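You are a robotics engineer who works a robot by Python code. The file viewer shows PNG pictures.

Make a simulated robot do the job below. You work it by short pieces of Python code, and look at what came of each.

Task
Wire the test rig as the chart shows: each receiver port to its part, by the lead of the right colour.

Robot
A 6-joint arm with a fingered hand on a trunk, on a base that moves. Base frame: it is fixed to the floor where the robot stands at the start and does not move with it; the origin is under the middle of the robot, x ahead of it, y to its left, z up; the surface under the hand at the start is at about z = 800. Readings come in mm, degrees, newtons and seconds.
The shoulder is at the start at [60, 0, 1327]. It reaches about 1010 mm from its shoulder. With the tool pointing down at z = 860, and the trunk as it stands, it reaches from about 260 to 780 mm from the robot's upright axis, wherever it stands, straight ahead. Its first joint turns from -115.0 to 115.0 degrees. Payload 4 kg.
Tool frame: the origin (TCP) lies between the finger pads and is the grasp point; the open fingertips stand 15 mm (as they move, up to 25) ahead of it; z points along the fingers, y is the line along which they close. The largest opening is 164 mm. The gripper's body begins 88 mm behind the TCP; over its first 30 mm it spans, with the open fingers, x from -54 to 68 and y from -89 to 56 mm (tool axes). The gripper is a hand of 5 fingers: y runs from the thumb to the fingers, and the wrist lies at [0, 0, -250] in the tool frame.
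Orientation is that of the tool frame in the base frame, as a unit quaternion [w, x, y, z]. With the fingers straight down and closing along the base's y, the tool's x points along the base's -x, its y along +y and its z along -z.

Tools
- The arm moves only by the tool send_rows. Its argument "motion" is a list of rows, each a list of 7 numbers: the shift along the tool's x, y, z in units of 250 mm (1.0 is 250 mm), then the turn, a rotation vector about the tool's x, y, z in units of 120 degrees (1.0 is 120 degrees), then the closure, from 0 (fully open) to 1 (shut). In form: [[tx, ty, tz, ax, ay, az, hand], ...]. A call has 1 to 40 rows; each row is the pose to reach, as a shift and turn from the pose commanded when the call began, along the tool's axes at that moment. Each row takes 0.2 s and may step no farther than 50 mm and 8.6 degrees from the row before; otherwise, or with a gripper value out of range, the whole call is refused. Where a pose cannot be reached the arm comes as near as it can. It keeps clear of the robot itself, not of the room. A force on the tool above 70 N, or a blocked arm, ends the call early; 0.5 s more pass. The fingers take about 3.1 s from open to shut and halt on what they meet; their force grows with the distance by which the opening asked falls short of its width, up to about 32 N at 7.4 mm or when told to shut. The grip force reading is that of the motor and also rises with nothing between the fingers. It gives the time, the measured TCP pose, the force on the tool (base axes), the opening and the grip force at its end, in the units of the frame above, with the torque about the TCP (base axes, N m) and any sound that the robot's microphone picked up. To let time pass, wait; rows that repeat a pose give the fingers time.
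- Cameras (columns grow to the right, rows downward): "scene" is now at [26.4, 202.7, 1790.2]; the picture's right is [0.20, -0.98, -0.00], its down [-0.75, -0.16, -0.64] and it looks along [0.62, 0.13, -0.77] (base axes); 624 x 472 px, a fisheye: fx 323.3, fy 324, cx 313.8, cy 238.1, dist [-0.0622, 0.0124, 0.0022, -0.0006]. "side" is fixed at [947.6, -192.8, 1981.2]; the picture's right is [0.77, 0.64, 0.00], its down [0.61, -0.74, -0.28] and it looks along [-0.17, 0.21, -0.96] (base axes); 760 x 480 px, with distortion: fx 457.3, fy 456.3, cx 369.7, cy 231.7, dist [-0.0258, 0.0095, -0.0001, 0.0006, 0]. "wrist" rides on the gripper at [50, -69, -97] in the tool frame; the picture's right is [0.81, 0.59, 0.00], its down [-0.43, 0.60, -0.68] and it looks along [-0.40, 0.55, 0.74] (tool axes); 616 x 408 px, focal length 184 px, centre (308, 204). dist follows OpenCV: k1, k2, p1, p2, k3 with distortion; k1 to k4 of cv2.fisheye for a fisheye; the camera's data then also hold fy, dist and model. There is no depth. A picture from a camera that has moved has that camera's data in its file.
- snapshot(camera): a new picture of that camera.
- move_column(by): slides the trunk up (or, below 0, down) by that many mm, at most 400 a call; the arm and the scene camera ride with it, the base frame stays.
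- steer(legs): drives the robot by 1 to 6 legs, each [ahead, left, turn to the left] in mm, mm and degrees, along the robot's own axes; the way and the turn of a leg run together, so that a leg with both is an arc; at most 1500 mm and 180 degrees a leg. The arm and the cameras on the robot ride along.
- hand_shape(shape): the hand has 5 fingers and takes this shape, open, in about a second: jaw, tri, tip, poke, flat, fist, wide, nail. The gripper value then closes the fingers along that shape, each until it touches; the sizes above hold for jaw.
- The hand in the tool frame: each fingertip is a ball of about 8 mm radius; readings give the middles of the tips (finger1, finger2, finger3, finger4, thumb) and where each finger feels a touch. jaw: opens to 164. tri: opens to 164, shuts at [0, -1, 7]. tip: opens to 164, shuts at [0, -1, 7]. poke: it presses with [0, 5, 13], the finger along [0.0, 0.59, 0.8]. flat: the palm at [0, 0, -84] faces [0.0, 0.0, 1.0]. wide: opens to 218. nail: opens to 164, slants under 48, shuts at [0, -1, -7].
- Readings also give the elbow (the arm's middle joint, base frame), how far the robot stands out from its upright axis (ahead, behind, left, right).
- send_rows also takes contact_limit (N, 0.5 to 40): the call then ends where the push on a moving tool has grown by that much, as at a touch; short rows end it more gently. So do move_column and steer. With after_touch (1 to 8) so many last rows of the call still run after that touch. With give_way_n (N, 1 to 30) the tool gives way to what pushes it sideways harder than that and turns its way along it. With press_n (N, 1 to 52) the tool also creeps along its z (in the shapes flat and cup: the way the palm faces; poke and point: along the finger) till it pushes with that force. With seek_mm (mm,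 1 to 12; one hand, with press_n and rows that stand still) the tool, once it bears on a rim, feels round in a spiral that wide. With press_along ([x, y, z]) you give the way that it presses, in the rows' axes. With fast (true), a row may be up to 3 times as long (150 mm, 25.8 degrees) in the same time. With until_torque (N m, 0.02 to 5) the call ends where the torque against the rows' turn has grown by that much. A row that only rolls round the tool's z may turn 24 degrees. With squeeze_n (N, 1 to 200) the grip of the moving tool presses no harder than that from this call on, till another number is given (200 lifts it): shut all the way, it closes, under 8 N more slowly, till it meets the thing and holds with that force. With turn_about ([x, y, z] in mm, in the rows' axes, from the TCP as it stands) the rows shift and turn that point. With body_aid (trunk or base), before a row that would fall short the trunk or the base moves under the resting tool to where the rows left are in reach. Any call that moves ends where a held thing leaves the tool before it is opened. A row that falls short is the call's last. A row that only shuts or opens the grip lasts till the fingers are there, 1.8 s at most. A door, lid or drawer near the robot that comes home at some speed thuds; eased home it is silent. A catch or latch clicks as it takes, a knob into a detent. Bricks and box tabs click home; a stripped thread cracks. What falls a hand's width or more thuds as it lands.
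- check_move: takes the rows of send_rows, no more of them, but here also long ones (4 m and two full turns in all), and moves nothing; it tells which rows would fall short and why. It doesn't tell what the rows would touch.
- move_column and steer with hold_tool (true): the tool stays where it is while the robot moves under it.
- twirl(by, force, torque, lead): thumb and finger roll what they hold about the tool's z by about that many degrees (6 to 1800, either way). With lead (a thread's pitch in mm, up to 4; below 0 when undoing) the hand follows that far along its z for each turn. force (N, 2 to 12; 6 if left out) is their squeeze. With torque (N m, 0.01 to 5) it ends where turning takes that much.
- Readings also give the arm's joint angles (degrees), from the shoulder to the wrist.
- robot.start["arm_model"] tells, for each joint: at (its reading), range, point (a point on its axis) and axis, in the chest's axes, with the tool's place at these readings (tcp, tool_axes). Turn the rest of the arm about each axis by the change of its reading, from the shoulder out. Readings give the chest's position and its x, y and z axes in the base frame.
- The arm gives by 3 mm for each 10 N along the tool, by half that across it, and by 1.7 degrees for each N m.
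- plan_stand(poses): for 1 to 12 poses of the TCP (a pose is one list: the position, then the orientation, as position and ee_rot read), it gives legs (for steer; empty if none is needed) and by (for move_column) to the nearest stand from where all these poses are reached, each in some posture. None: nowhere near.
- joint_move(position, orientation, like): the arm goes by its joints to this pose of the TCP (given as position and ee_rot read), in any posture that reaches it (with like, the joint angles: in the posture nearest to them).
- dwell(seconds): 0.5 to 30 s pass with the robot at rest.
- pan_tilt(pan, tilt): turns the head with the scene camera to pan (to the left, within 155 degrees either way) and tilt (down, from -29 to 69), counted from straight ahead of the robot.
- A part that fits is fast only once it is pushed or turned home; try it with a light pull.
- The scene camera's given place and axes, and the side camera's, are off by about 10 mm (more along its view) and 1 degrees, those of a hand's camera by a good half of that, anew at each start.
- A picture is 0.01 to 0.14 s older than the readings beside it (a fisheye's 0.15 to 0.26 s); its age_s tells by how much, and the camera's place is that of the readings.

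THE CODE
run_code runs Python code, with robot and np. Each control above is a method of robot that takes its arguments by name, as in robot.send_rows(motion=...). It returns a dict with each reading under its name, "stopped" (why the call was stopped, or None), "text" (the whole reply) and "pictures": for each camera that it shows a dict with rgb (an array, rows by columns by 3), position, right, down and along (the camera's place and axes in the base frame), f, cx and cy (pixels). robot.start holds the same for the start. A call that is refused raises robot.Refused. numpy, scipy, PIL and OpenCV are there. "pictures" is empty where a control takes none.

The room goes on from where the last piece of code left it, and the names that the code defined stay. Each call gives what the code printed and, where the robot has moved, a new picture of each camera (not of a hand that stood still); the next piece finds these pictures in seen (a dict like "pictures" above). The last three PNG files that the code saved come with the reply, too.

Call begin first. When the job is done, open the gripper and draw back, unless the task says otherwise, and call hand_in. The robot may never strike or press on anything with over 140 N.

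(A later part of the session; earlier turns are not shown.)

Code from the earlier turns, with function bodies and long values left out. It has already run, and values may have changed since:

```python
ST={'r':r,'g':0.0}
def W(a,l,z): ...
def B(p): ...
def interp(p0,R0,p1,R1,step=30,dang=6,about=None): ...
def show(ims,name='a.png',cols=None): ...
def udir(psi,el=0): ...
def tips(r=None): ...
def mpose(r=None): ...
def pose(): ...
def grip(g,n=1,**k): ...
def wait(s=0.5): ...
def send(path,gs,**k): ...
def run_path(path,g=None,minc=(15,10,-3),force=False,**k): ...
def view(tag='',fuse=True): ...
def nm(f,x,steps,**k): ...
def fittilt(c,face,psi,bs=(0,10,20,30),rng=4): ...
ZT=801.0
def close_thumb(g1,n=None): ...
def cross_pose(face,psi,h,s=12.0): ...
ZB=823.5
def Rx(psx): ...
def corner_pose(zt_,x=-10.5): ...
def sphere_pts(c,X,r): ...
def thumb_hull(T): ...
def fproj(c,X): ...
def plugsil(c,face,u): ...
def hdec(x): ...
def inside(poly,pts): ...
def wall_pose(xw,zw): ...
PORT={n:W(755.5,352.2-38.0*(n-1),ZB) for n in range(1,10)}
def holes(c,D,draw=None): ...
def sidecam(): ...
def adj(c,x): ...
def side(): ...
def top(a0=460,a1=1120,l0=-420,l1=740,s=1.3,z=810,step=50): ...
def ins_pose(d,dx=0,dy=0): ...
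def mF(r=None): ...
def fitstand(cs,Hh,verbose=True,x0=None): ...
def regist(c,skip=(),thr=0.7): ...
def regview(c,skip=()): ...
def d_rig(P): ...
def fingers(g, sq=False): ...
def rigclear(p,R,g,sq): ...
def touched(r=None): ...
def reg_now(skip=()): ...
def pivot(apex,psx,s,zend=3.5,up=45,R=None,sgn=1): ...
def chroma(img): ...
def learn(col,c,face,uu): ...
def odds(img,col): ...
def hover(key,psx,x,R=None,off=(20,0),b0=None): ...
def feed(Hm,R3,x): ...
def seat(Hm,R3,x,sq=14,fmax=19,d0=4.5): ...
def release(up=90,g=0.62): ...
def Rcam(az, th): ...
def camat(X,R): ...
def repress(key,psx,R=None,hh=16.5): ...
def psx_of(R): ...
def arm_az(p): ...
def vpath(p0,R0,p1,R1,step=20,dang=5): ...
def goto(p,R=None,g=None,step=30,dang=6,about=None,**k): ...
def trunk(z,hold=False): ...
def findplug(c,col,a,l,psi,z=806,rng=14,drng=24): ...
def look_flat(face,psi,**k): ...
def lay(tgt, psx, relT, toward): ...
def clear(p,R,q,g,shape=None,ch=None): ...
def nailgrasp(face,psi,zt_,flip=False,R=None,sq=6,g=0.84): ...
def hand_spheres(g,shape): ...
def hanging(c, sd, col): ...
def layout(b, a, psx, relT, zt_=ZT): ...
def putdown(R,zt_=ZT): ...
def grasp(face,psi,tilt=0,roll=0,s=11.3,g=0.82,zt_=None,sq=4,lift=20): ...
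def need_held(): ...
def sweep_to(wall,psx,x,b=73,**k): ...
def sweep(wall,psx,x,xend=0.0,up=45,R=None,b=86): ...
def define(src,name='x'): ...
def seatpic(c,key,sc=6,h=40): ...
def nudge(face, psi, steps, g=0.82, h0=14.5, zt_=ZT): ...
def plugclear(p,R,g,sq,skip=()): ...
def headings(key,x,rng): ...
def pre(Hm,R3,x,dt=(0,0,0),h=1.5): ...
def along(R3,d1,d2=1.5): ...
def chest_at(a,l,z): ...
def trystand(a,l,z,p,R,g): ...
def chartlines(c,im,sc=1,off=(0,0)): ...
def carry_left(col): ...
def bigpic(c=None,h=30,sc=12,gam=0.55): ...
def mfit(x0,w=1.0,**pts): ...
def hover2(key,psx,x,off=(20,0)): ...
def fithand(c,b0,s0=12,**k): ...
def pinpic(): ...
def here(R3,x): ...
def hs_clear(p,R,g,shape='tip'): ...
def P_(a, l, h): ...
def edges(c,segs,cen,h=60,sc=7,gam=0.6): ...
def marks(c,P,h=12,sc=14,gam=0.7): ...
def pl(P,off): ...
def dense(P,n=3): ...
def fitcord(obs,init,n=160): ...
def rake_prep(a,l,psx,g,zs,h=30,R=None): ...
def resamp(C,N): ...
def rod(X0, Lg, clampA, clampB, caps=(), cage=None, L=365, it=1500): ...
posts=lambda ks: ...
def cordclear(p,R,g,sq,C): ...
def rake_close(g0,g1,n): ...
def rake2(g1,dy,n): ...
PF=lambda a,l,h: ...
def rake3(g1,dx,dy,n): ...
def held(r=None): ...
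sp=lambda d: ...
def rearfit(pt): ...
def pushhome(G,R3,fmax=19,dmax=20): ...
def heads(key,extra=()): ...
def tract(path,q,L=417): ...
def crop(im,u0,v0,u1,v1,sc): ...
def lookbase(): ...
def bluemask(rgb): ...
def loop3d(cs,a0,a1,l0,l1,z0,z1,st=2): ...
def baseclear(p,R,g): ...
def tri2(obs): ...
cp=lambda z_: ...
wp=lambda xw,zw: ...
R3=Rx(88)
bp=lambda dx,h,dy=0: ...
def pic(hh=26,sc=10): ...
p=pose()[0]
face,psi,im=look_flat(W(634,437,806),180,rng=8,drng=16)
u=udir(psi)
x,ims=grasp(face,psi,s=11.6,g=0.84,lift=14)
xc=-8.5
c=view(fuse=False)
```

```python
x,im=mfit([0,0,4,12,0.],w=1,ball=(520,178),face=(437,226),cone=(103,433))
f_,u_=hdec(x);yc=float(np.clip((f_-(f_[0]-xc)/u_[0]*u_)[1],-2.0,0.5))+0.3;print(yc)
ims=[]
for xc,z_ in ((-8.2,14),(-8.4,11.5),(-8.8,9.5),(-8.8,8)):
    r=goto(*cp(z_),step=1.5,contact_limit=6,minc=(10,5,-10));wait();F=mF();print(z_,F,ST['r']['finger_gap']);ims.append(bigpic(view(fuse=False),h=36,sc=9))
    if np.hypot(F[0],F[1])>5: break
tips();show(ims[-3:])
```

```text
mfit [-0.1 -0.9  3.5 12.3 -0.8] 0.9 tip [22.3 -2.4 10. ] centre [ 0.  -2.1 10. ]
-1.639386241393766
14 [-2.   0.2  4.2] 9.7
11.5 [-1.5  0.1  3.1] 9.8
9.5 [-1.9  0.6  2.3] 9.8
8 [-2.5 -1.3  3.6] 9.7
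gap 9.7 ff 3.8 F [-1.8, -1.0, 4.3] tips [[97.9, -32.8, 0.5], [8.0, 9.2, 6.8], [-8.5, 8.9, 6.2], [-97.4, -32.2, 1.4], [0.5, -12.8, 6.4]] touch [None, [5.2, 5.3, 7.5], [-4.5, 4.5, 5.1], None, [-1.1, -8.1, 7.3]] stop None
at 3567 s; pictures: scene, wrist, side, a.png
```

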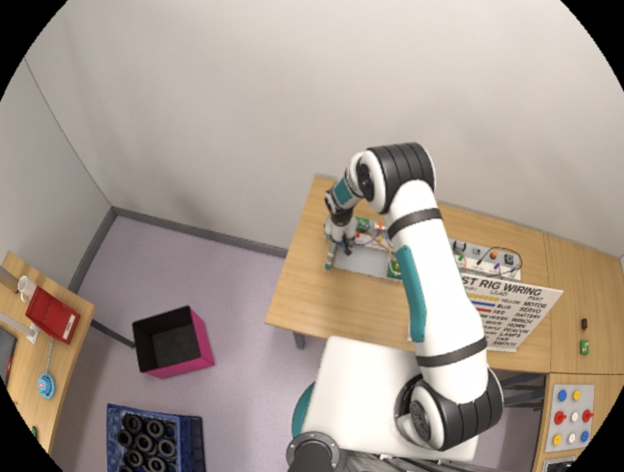

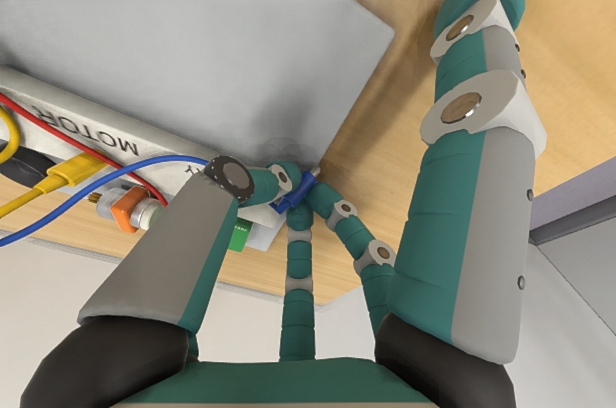

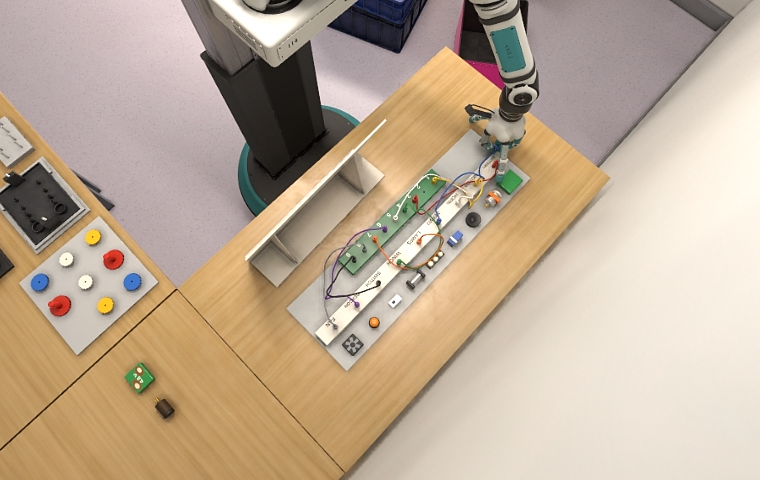

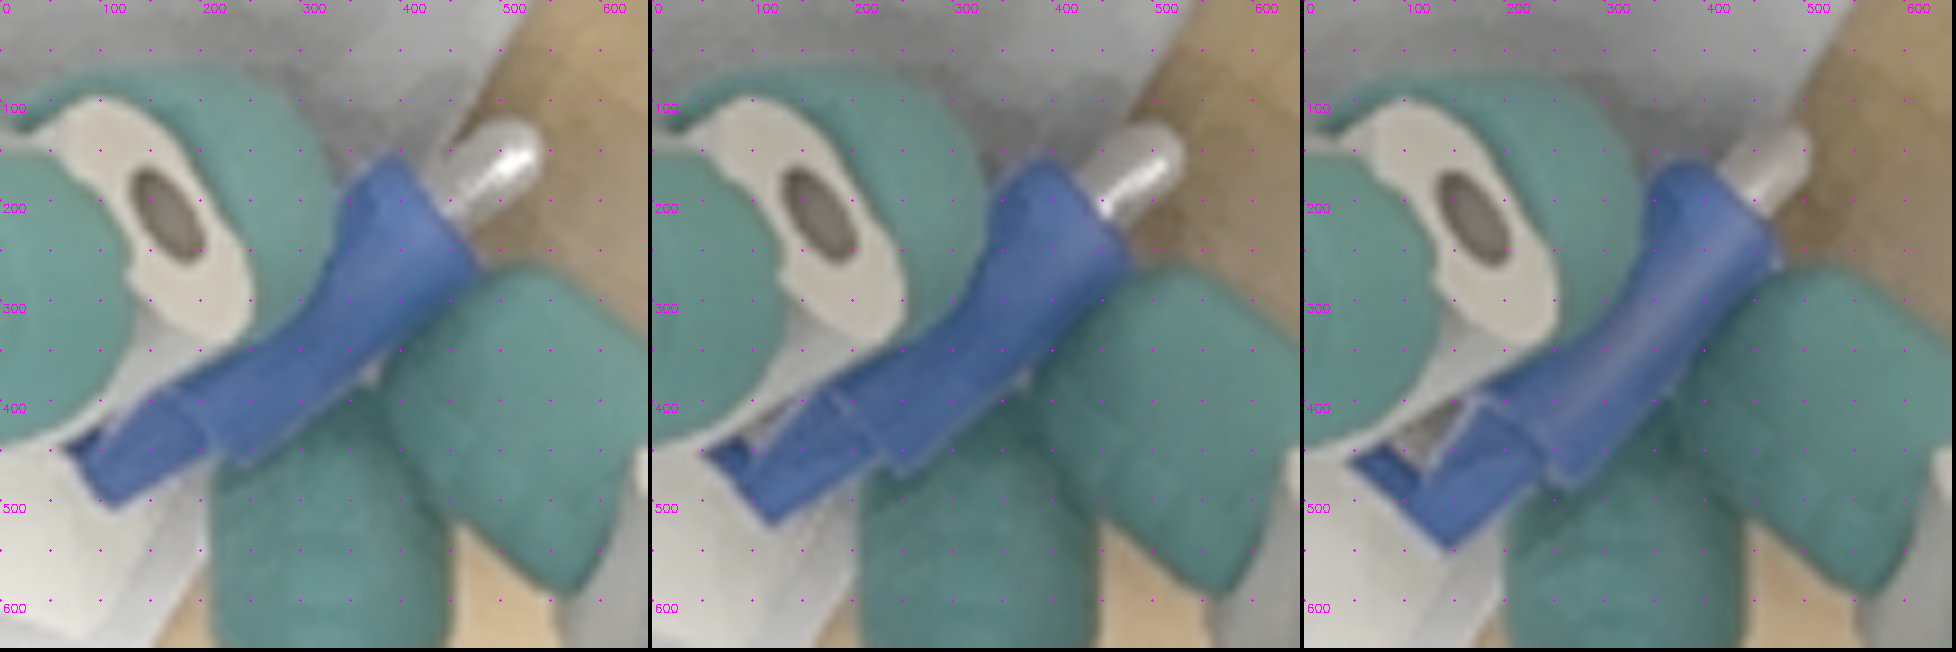

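```python
x,im=mfit([42,0,1,13,0.],w=1,ball=(476,158),rear=(222,435),cone=(125,528))
xc=-9.8;goto(*cp(11),step=2,minc=(10,5,-10));goto(*cp(25),step=5,minc=(10,5,-10));goto(*cp(58),step=10);need_held()
f_,u_=hdec(x);hc=f_+7.5*u_;cen=f_-x[3]*u_;L=x[3]+7.5;b=78
goto(*wp(hc[0]+7.5,55),step=12,dang=5);goto(*wp(hc[0]+6.5,30),step=6);wait();c=view(fuse=False);ims=[bigpic(c,h=36,sc=9)];need_held()
x0=hc[0]+5.5;z0=float(np.clip(hc[2]-2.5,17.6,21));xend=float(cen[0]+L*np.cos(np.radians(b))+2.5);zf=6.5+L*np.sin(np.radians(b))-3
print(x0,z0,xend,zf,rigclear(*wp(x0,z0),1,True))
show([im,ims[0],c['rgb']])
```

```text
mfit [46.   6.6  1.1 14.   0.1] 2.1 tip [15.7  1.6 24.4] centre [-0.8 -1.2  7.3]
19.51766127008804 20.125515786827368 6.164551427450969 24.51028979336829 [ 4.1 25.1]
at 3574 s; pictures: scene, wrist, side, a.png
```

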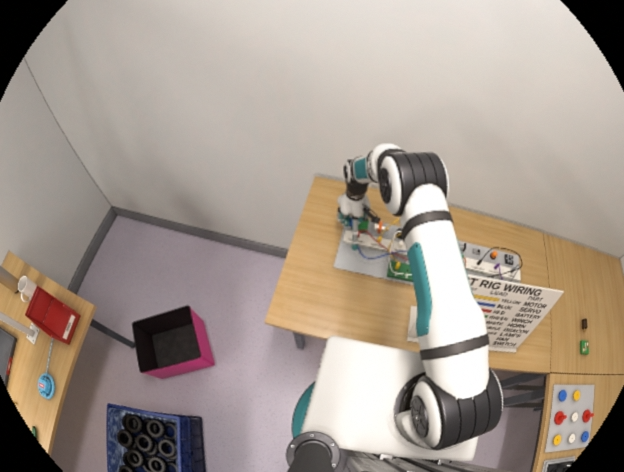

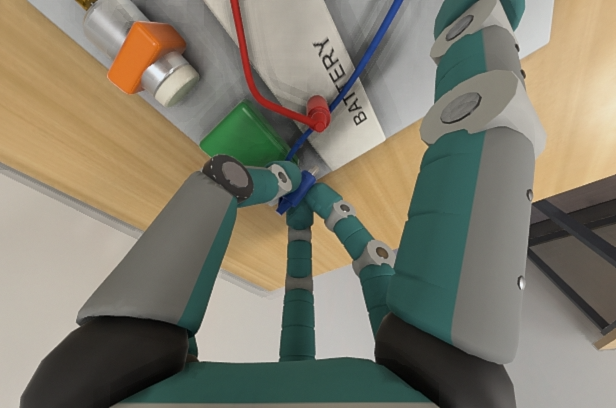

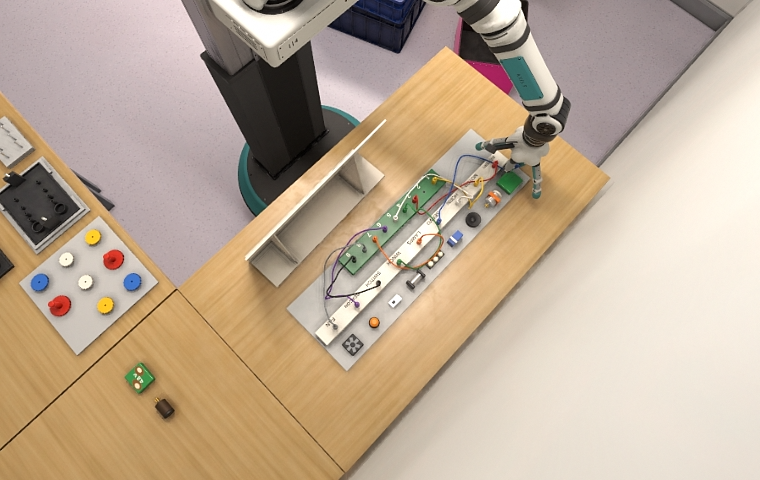

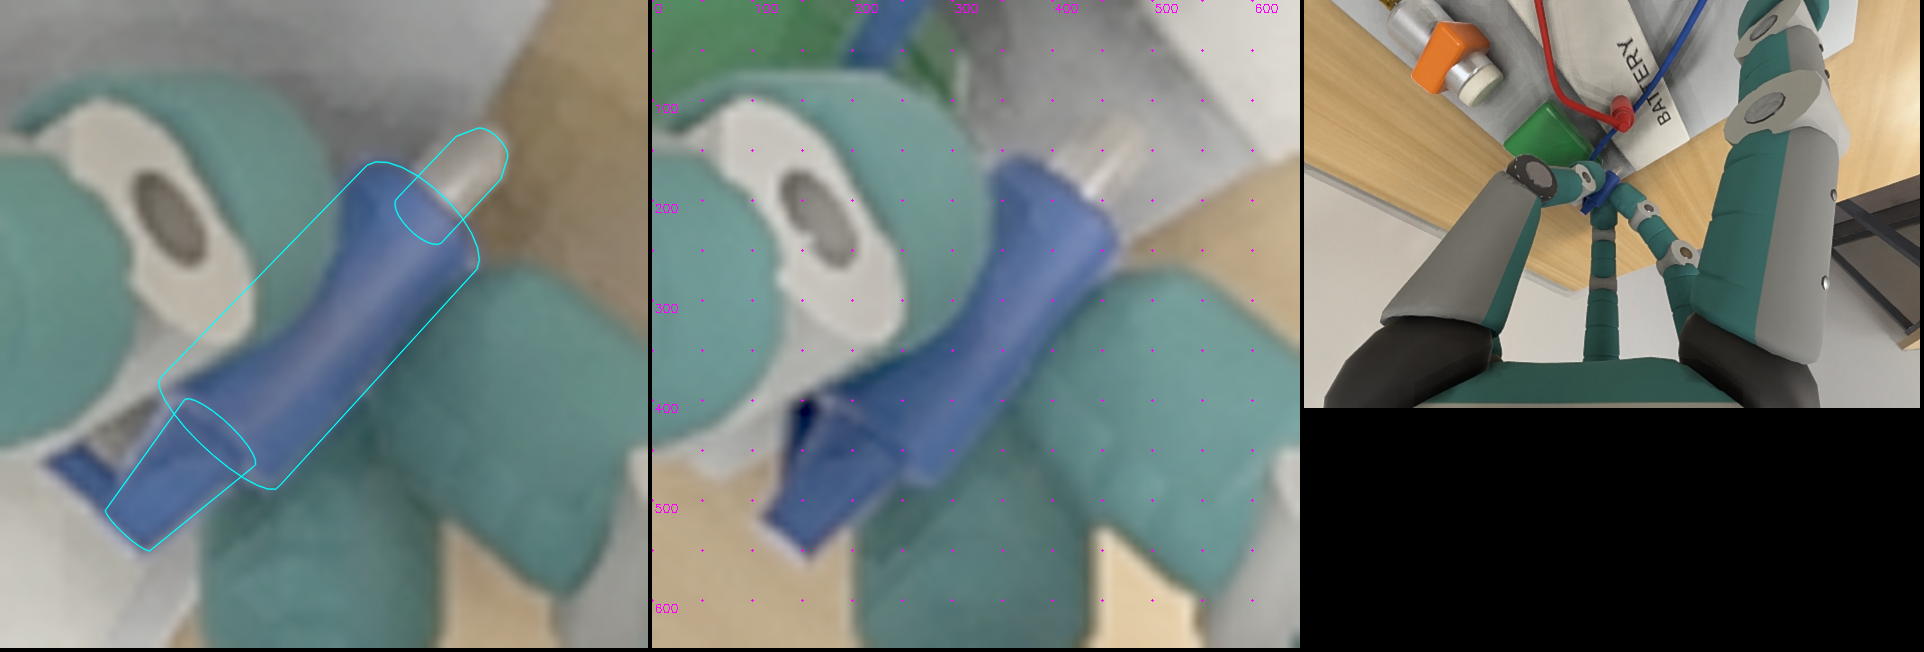

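```python
goto(*wp(x0,z0),step=2.5,contact_limit=3);wait();print(mF());ims=[]
mid=wp((x0+xend)/2-1,z0+0.3*(zf-z0));r=run_path(interp(*wp(x0,z0),*mid,step=1.3),contact_limit=6,minc=(10,5,-10));wait();print(mF(),r['stopped']);ims.append(bigpic(view(fuse=False),h=36,sc=9))
r=run_path(interp(*mid,*wp(xend,zf),step=1.3),contact_limit=6,minc=(10,5,-10));wait();print(mF(),r['stopped'])
goto(*wp(xend+2.5,zf+1),step=2);goto(*wp(xend+2.5,45),step=6);wait();ims.append(bigpic(view(fuse=False),h=36,sc=9));tips();show(ims)
```

```text
[0.1 0.6 0.5]
[1.1 0.1 0.1] None
[0.6 0.2 0. ] None
gap 8.8 ff 4.4 F [-0.3, -0.2, -0.1] tips [[98.2, -32.1, 1.0], [5.9, 8.2, 5.6], [-8.0, 9.6, 7.5], [-97.2, -32.8, 0.8], [-0.6, -12.0, 6.9]] touch [None, [0.8, 5.4, 7.0], [-4.7, 5.0, 5.8], None, [-0.8, -7.9, 6.4]] stop None
at 3582 s; pictures: scene, wrist, side, a.png
```

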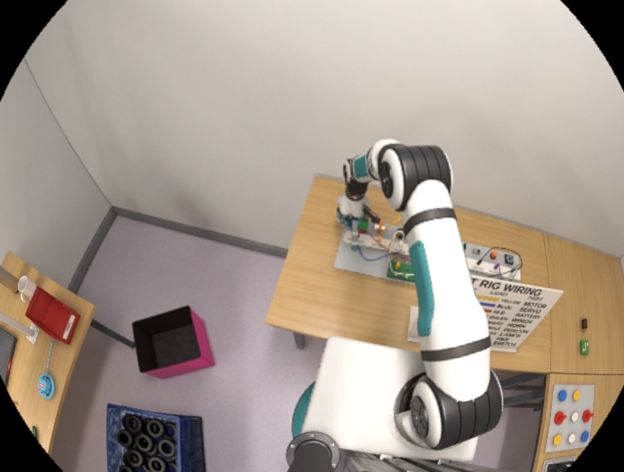

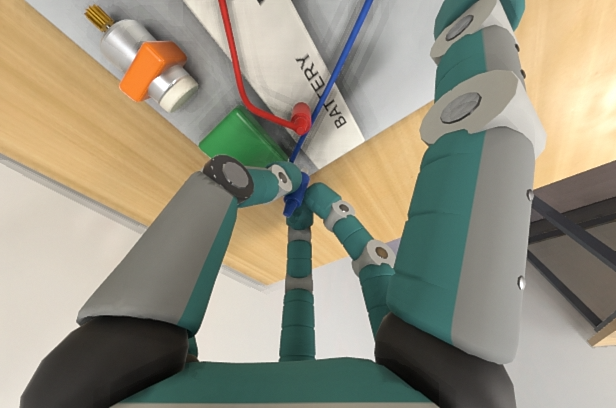

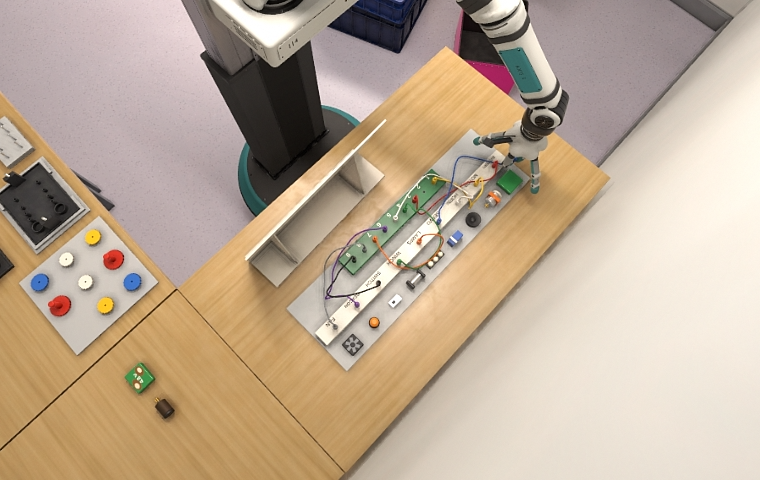

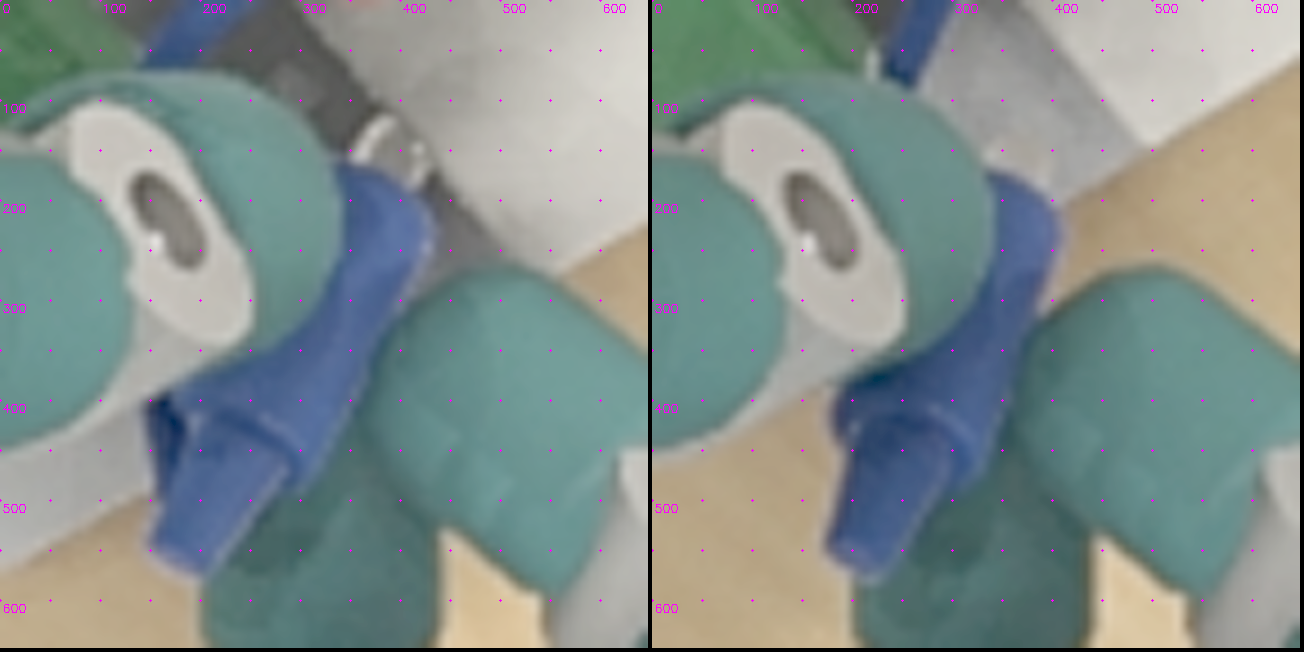

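```python
x,im=mfit([71,0,2,14,0.],w=1,ball=(366,170),rear=(252,447),cone=(203,560))
f_,u_=hdec(x);hc=f_+7.5*u_
goto(W(800,555,885),Rx(160),step=12,dang=5)
goto(W(690,470,900),Rx(120),step=14,dang=5);need_held()
R3=Rx(88);H=PORT[2]
goto(W(690,330,915),R3,step=14,dang=5);need_held();c0=view(fuse=False)
goto(H+[0,0,62]-R3@(hc+[10,0,0]),R3,step=10)
goto(H+[0,0,32]-R3@(hc+[6,0,0]),R3,step=6);wait();c=view();tips()
hs=holes(c,{2:H});print(hs[2][1],B(hs[2][0]))
show([c0['rgb'],c['rgb'],bigpic(c,h=36,sc=9)])
```

```text
mfit [72.   1.1  2.7 14.2  0.5] 2.5 tip [ 4.9 -0.4 30.4] centre [-2.6 -0.8  7.3]
gap 8.8 ff 3.8 F [0.1, 0.7, 0.2] tips [[98.2, -32.1, 1.0], [5.9, 8.2, 5.6], [-8.0, 9.6, 7.5], [-97.2, -32.8, 0.8], [-0.6, -12.0, 6.9]] touch [None, [1.1, 5.1, 7.2], [-3.6, 4.8, 5.9], None, [-1.2, -7.6, 6.6]] stop None
0.4391337037086487 [757.3 315.3 823.5]
at 3593 s; pictures: scene, wrist, side, a.png
```

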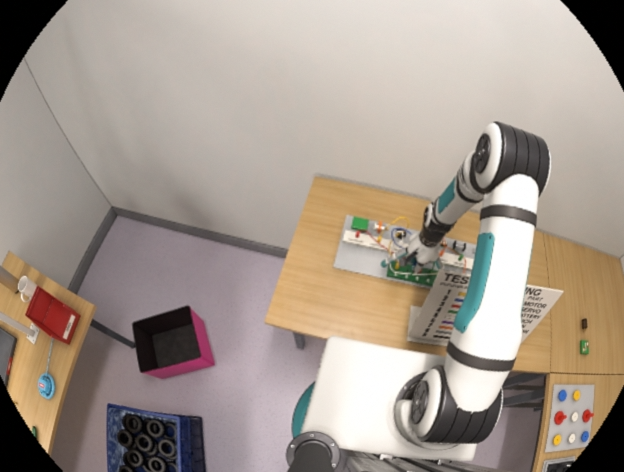

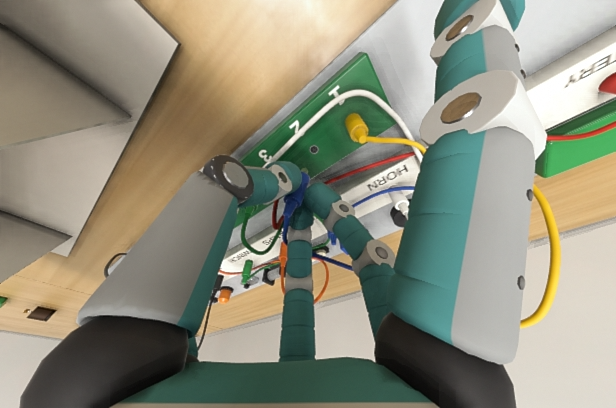

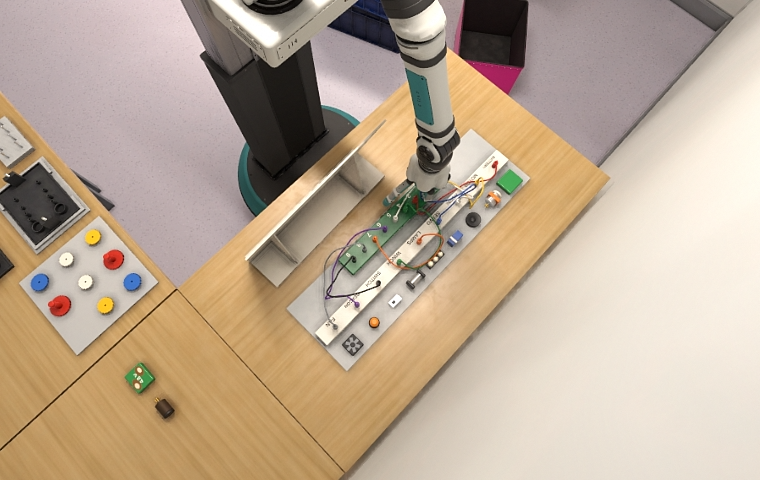

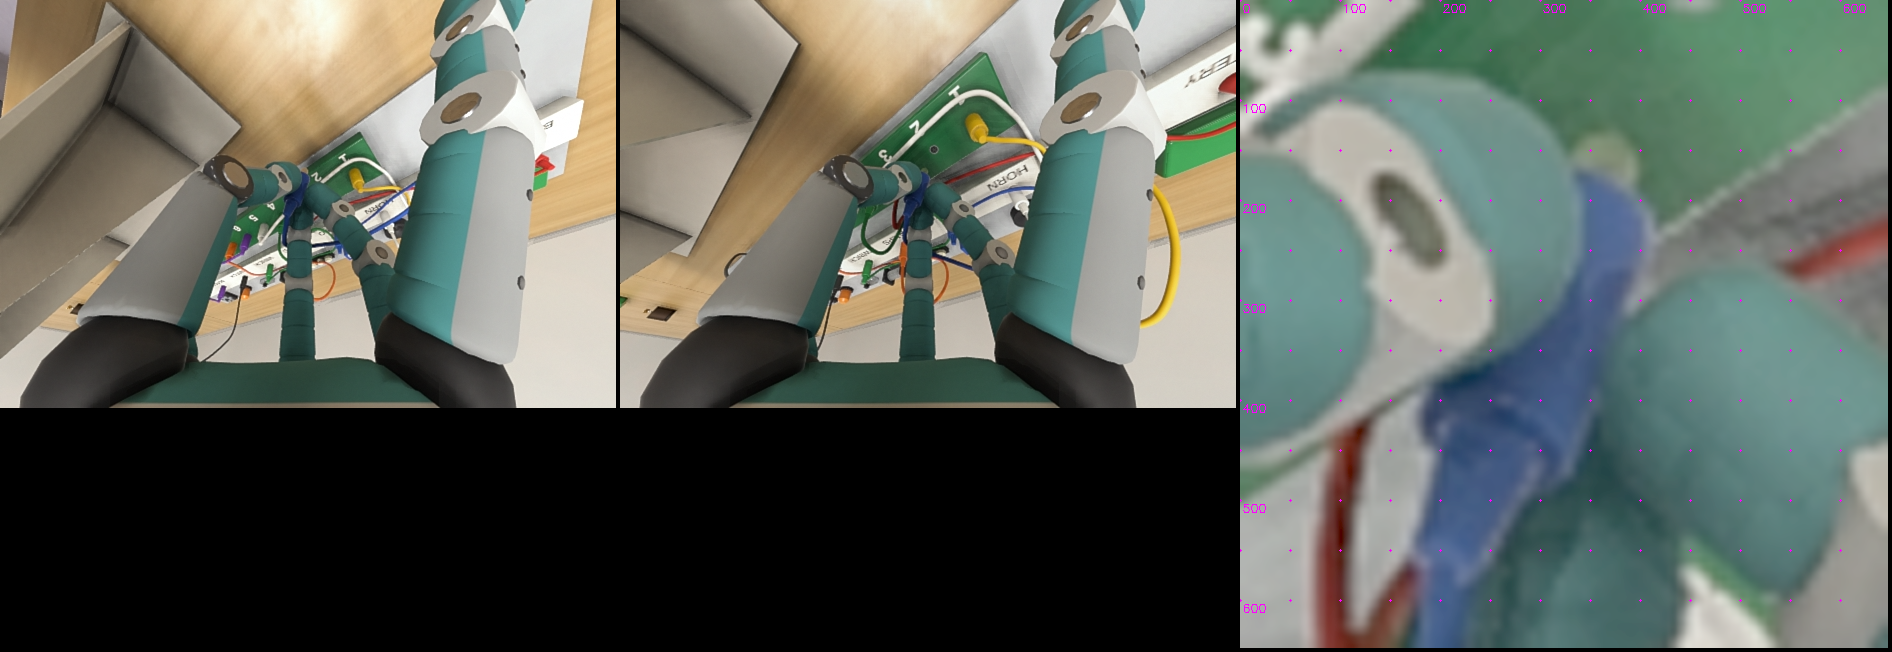

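```python
x,im=mfit(x,w=1,ball=(366,163),rear=(255,447),cone=(205,562))
Hm=(hs[2][0]+H)/2
im1=marks(c,[H,hs[2][0]])
ims=pre(Hm,R3,x,h=2.0);tips();print(mF())
show(im1+ims)
```

```text
mfit [71.2 -0.2  2.7 14.4  0.5] 3.3 tip [ 5.3 -0.9 30.4] centre [-2.5 -0.8  7.4]
gap 8.8 ff 3.7 F [-0.7, -0.4, 0.1] tips [[98.2, -32.1, 1.0], [5.9, 8.2, 5.6], [-8.0, 9.6, 7.5], [-97.2, -32.8, 0.8], [-0.6, -12.0, 6.9]] touch [None, [1.2, 4.6, 6.7], [-3.8, 5.0, 5.8], None, [-1.1, -8.1, 6.0]] stop None
[ 0.1  0.2 -0.2]
at 3596 s; pictures: scene, wrist, side, a.png
```

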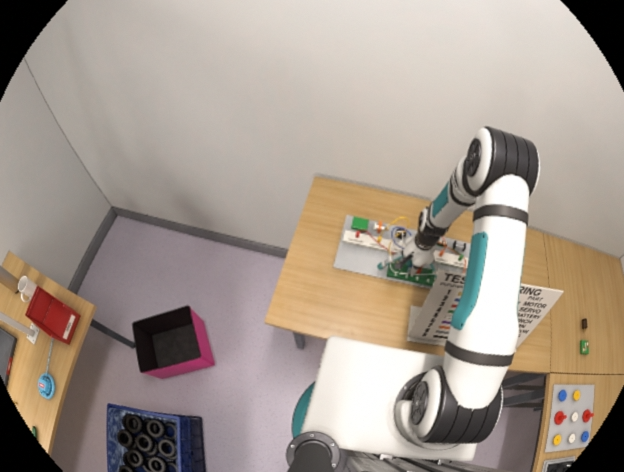

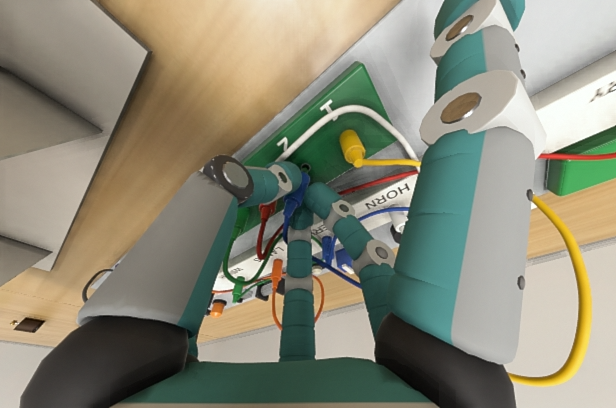

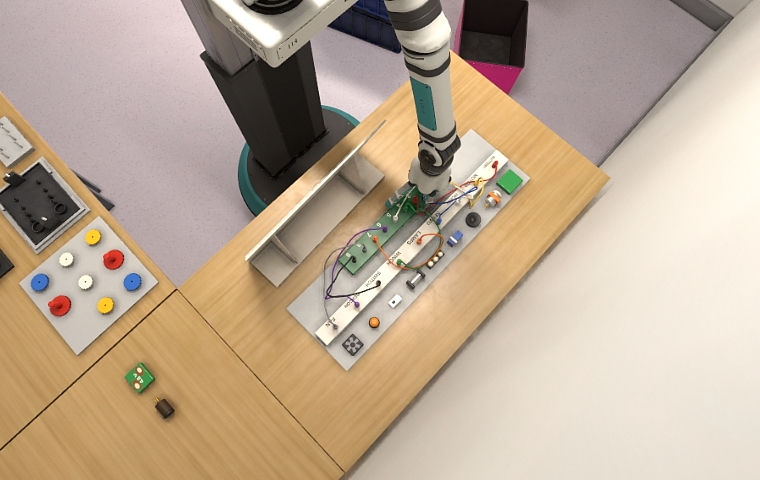

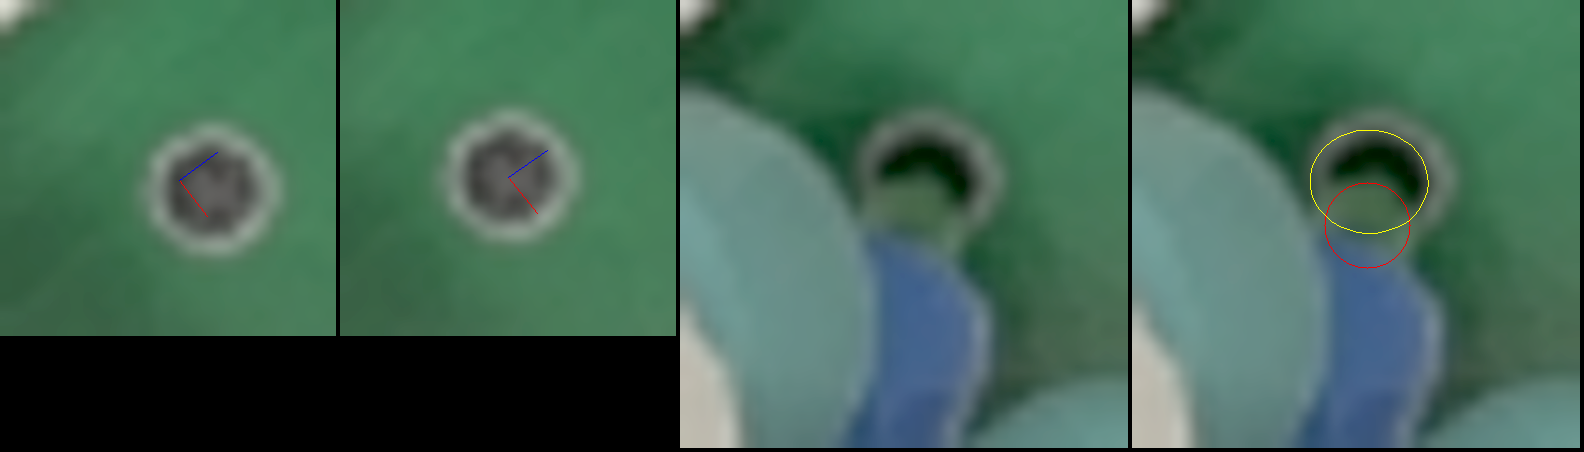

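```python
ims=[along(R3,(0.35,0.6,3.2),d2=0.3)];ims.append(along(R3,(0.2,0,1.5),d2=0.3));tips();show(ims)
```

```text
fed [ 0.3 -0.3  0.4] None
fed [-0.4 -0.6  2.1] None
gap 8.8 ff 4.4 F [-0.9, -0.4, 2.3] tips [[98.2, -32.1, 1.0], [5.9, 8.2, 5.6], [-8.0, 9.6, 7.5], [-97.2, -32.8, 0.8], [-0.6, -12.0, 6.9]] touch [None, [0.4, 4.3, 7.1], [-4.7, 5.5, 6.1], None, [-1.2, -8.2, 6.7]] stop None
at 3599 s; pictures: scene, wrist, side, a.png
```

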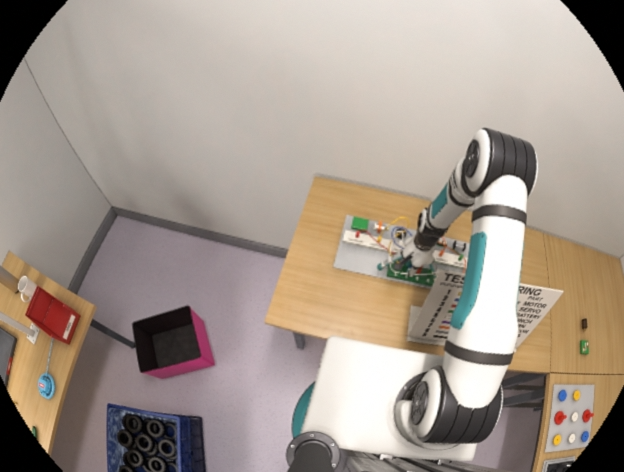

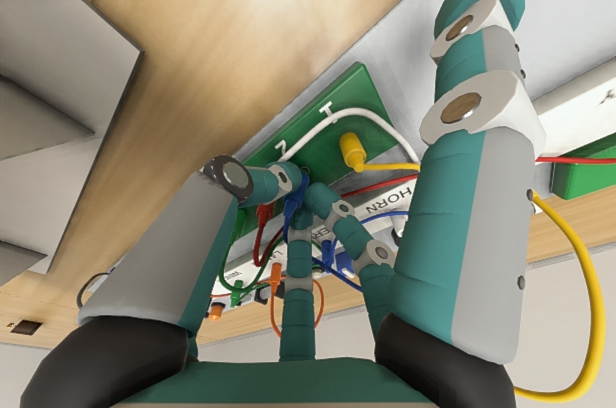

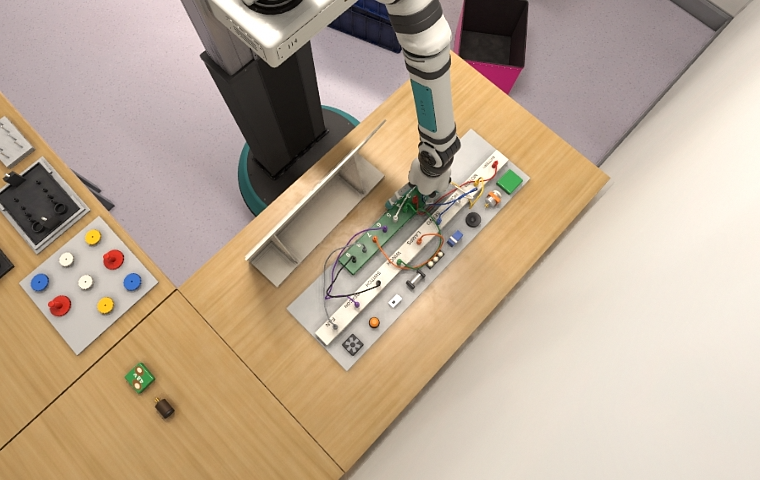

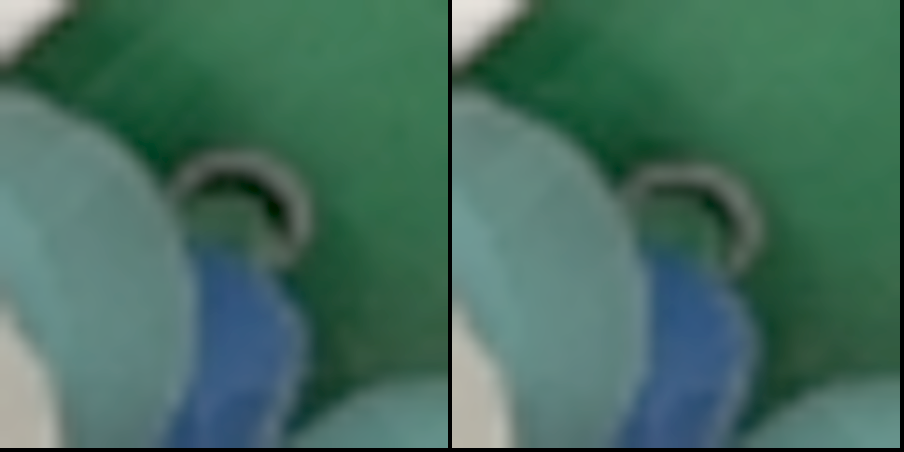

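```python
f_,u_=hdec(x);cen=f_-x[3]*u_;Lb=x[3]+7.5;p0=pose()[0];ballW=p0+R3@(f_+7.5*u_);print(B(ballW),B(Hm))
Hh=ballW+R3@np.array([0.5,0,0]);Hh[2]=ZB
ims=[]
for b_,sink in ((80,0.5),(89,1.3)):
    uu=np.array([np.cos(np.radians(b_)),0,np.sin(np.radians(b_))]);t=(b_-71)/18
    q=ballW+(Hh-ballW)*[t,t,0]-[0,0,sink]-R3@(cen+Lb*uu+[0,(1-t)*Lb*u_[1],0])
    r=send(interp(*pose(),q,R3,step=0.8),1.0,contact_limit=5);wait();print(b_,mF(),r['stopped'],ST['r']['finger_gap'])
ims.append(bigpic(view(fuse=False),h=36,sc=9))
q0=pose()[0]
for dx,dz in ((1.2,1.0),(2.0,2.5),(2.0,4.0),(2.0,5.5),(2.0,7.0)):
    r=send(interp(*pose(),q0+R3@np.array([dx,0,dz]),R3,step=0.8),1.0);wait();F=mF();print(dx,dz,F,ST['r']['finger_gap'],(R3.T@(Hh-mpose()[0])).round(1))
    if F[2]>5.5: break
ims.append(bigpic(view(fuse=False),h=36,sc=9));tips();show(ims);Hm=Hh;rearfit(None)
```

```text
[757.  315.3 822.7] [756.4 314.8 823.5]
80 [ 0.7 -1.2  2.2] None 8.8
89 [ 0.7 -0.4  2.6] None 8.8
1.2 1.0 [ 0.7 -1.3  2.8] 8.7 [-2.6 -0.4 27.9]
2.0 2.5 [ 1.  -0.6  3.5] 8.7 [-4.  -0.9 25.6]
2.0 4.0 [ 1.2 -0.9  3.6] 8.7 [-4.2 -0.5 25.2]
2.0 5.5 [ 0.6 -0.5  3.1] 8.5 [-5.9 -0.6 22.9]
2.0 7.0 [ 1.3 -0.6  3.7] 8.4 [-4.  -0.9 21. ]
gap 8.4 ff 4.4 F [2.0, -0.5, 3.1] tips [[97.3, -30.7, 1.3], [6.0, 6.0, 4.5], [-6.9, 11.7, 6.2], [-99.0, -32.3, 0.3], [-0.3, -11.1, 6.5]] touch [None, None, [-5.1, 6.1, 6.9], None, [-1.7, -5.6, 5.3]] stop None
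hole in tool [-4.  -0.9 21. ]
[(0, array([259., 548.])), (2, array([260., 527.])), (4, array([262., 507.])), (6, array([264., 488.])), (8, array([265., 469.])), (10, array([267., 450.]))]
at 3609 s; pictures: scene, wrist, side, a.png
```

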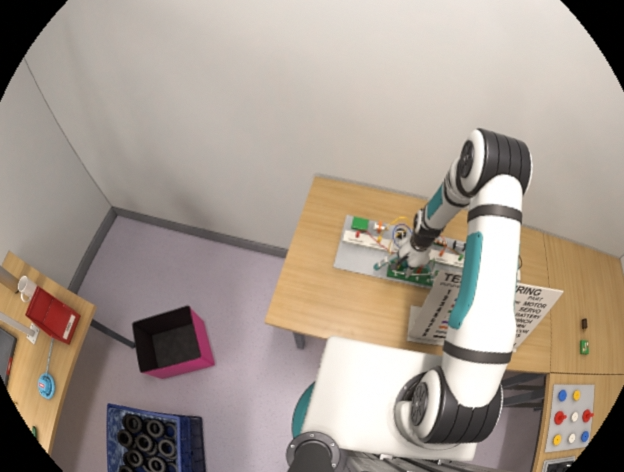

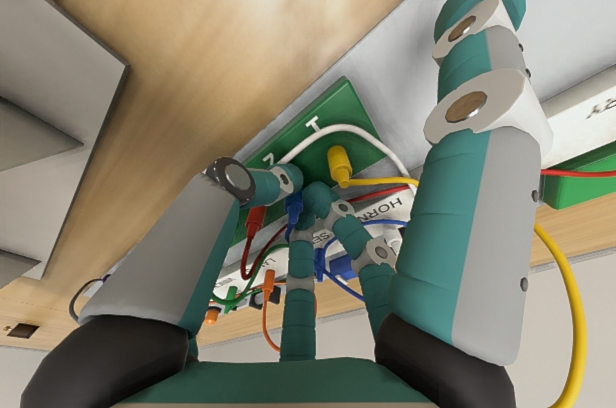

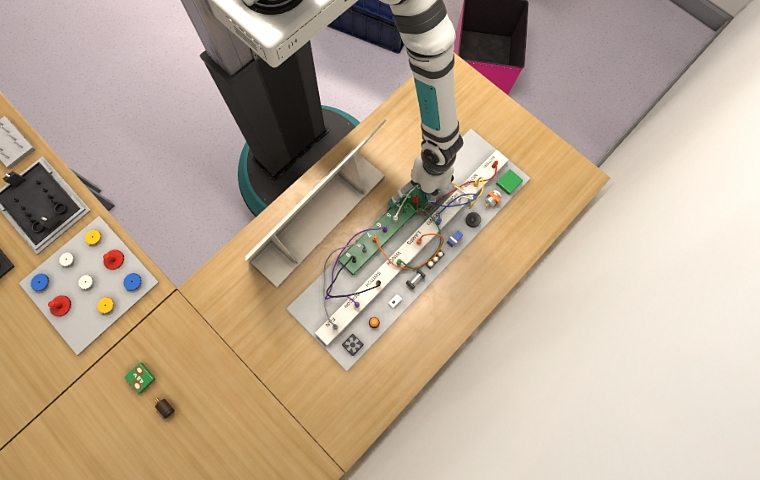

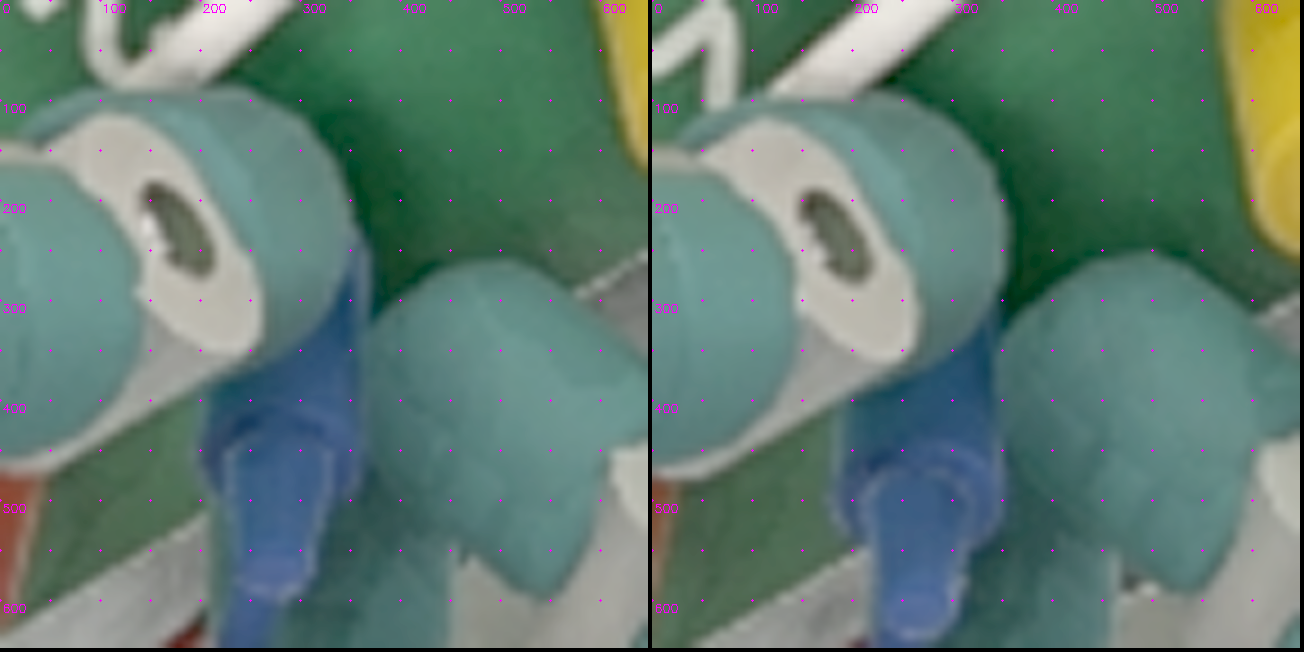

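```python
G=Hh+[0,0,19.5]-R3@np.array([0.0,-0.9,6.3]);p=pose()[0];print(R3.T@(G-p))
send([(p+[0,0,1.8],R3)],1.0)
r=send([(p+[0,0,1.8],R3)]+[(p+[0,0,1.8]+(G-p-[0,0,1.8])*t,R3) for t in (0.5,1.0,1.0)],0.895,squeeze_n=200)
i1=bigpic(view(fuse=False),h=42,sc=7)
grip(1.0,3,squeeze_n=5);wait();tips();i2=bigpic(view(fuse=False),h=42,sc=7);show([i1,i2])
```

```text
[-4.1  0.1 -5.7]
gap 7.9 ff 3.2 F [0.0, 1.1, 0.1] tips [[102.0, -32.6, -2.1], [6.0, 5.7, 6.6], [-8.5, 10.4, 6.9], [-101.4, -32.3, -0.5], [-0.2, -12.5, 5.8]] touch [None, [0.2, 4.8, 7.2], [-6.4, 5.4, 7.1], None, [-3.0, -6.9, 6.8]] stop None
at 3614 s; pictures: scene, wrist, side, a.png
```

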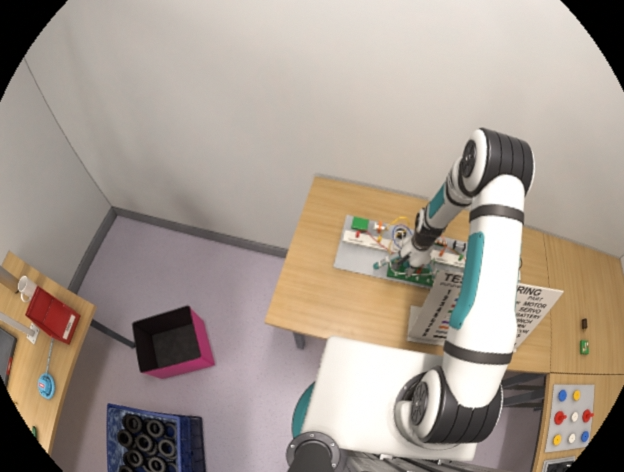

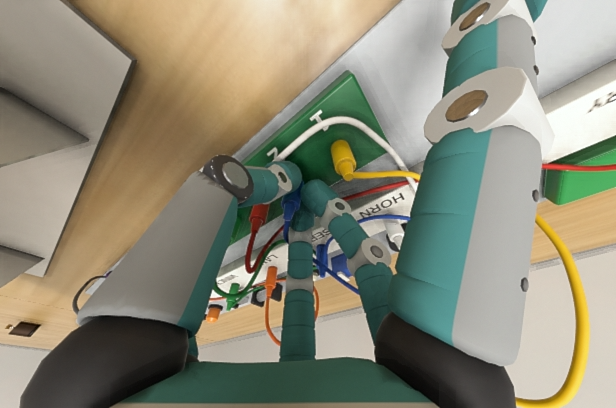

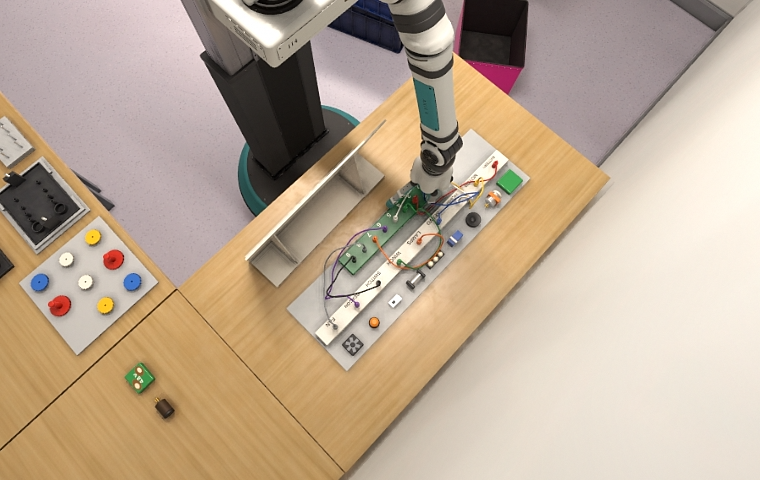

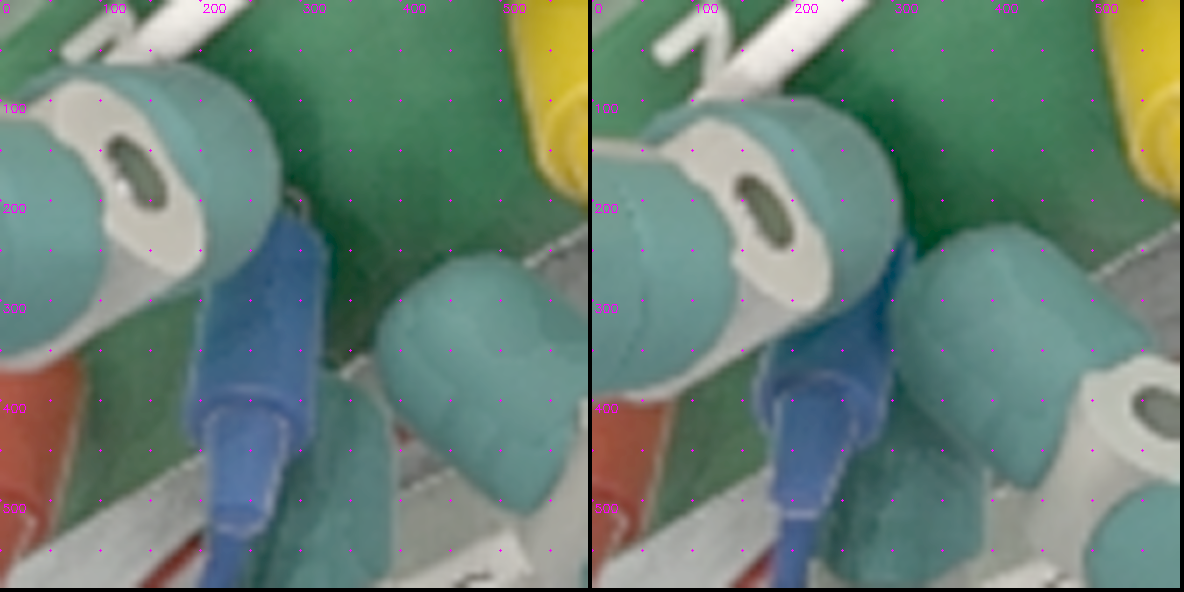

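```python
print(R3.T@(mpose()[0]-pose()[0]))
G2=G+R3@np.array([-5.2,0.3,0])
r=send([(G,R3),(G2,R3),(G2,R3),(G2,R3)],0.89,squeeze_n=200);i0=bigpic(view(fuse=False),h=42,sc=7)
grip(1.0,3,squeeze_n=5);wait();tips();i1=bigpic(view(fuse=False),h=42,sc=7)
G3=G+R3@np.array([-2.2,0.3,0]);r=send(interp(*pose(),G3,R3,step=0.8),1.0);wait();tips();i2=bigpic(view(fuse=False),h=42,sc=7);show([i0,i1,i2]);print(R3.T@(mpose()[0]-G))
```

```text
[ 2.  -0.4 -0.1]
gap 6.3 ff 3.7 F [0.8, -0.5, 1.6] tips [[99.7, -32.6, 0.0], [7.3, 8.7, 6.5], [-7.1, 8.9, 6.8], [-99.7, -33.5, -1.7], [0.1, -13.5, 7.5]] touch [None, [4.3, 4.7, 7.5], [-3.1, 5.2, 5.8], None, [1.8, -7.2, 6.0]] stop None
gap 5.3 ff 5.0 F [0.1, -1.3, 2.7] tips [[94.1, -30.5, 2.7], [7.1, 9.2, 8.2], [-7.1, 8.9, 6.8], [-93.5, -30.2, 2.5], [-0.4, -12.2, 7.2]] touch [None, [3.9, 4.7, 7.6], [-2.9, 5.0, 7.4], None, [0.4, -6.9, 7.4]] stop None
[-2.1  0.1  0.1]
at 3619 s; pictures: scene, wrist, side, a.png
```

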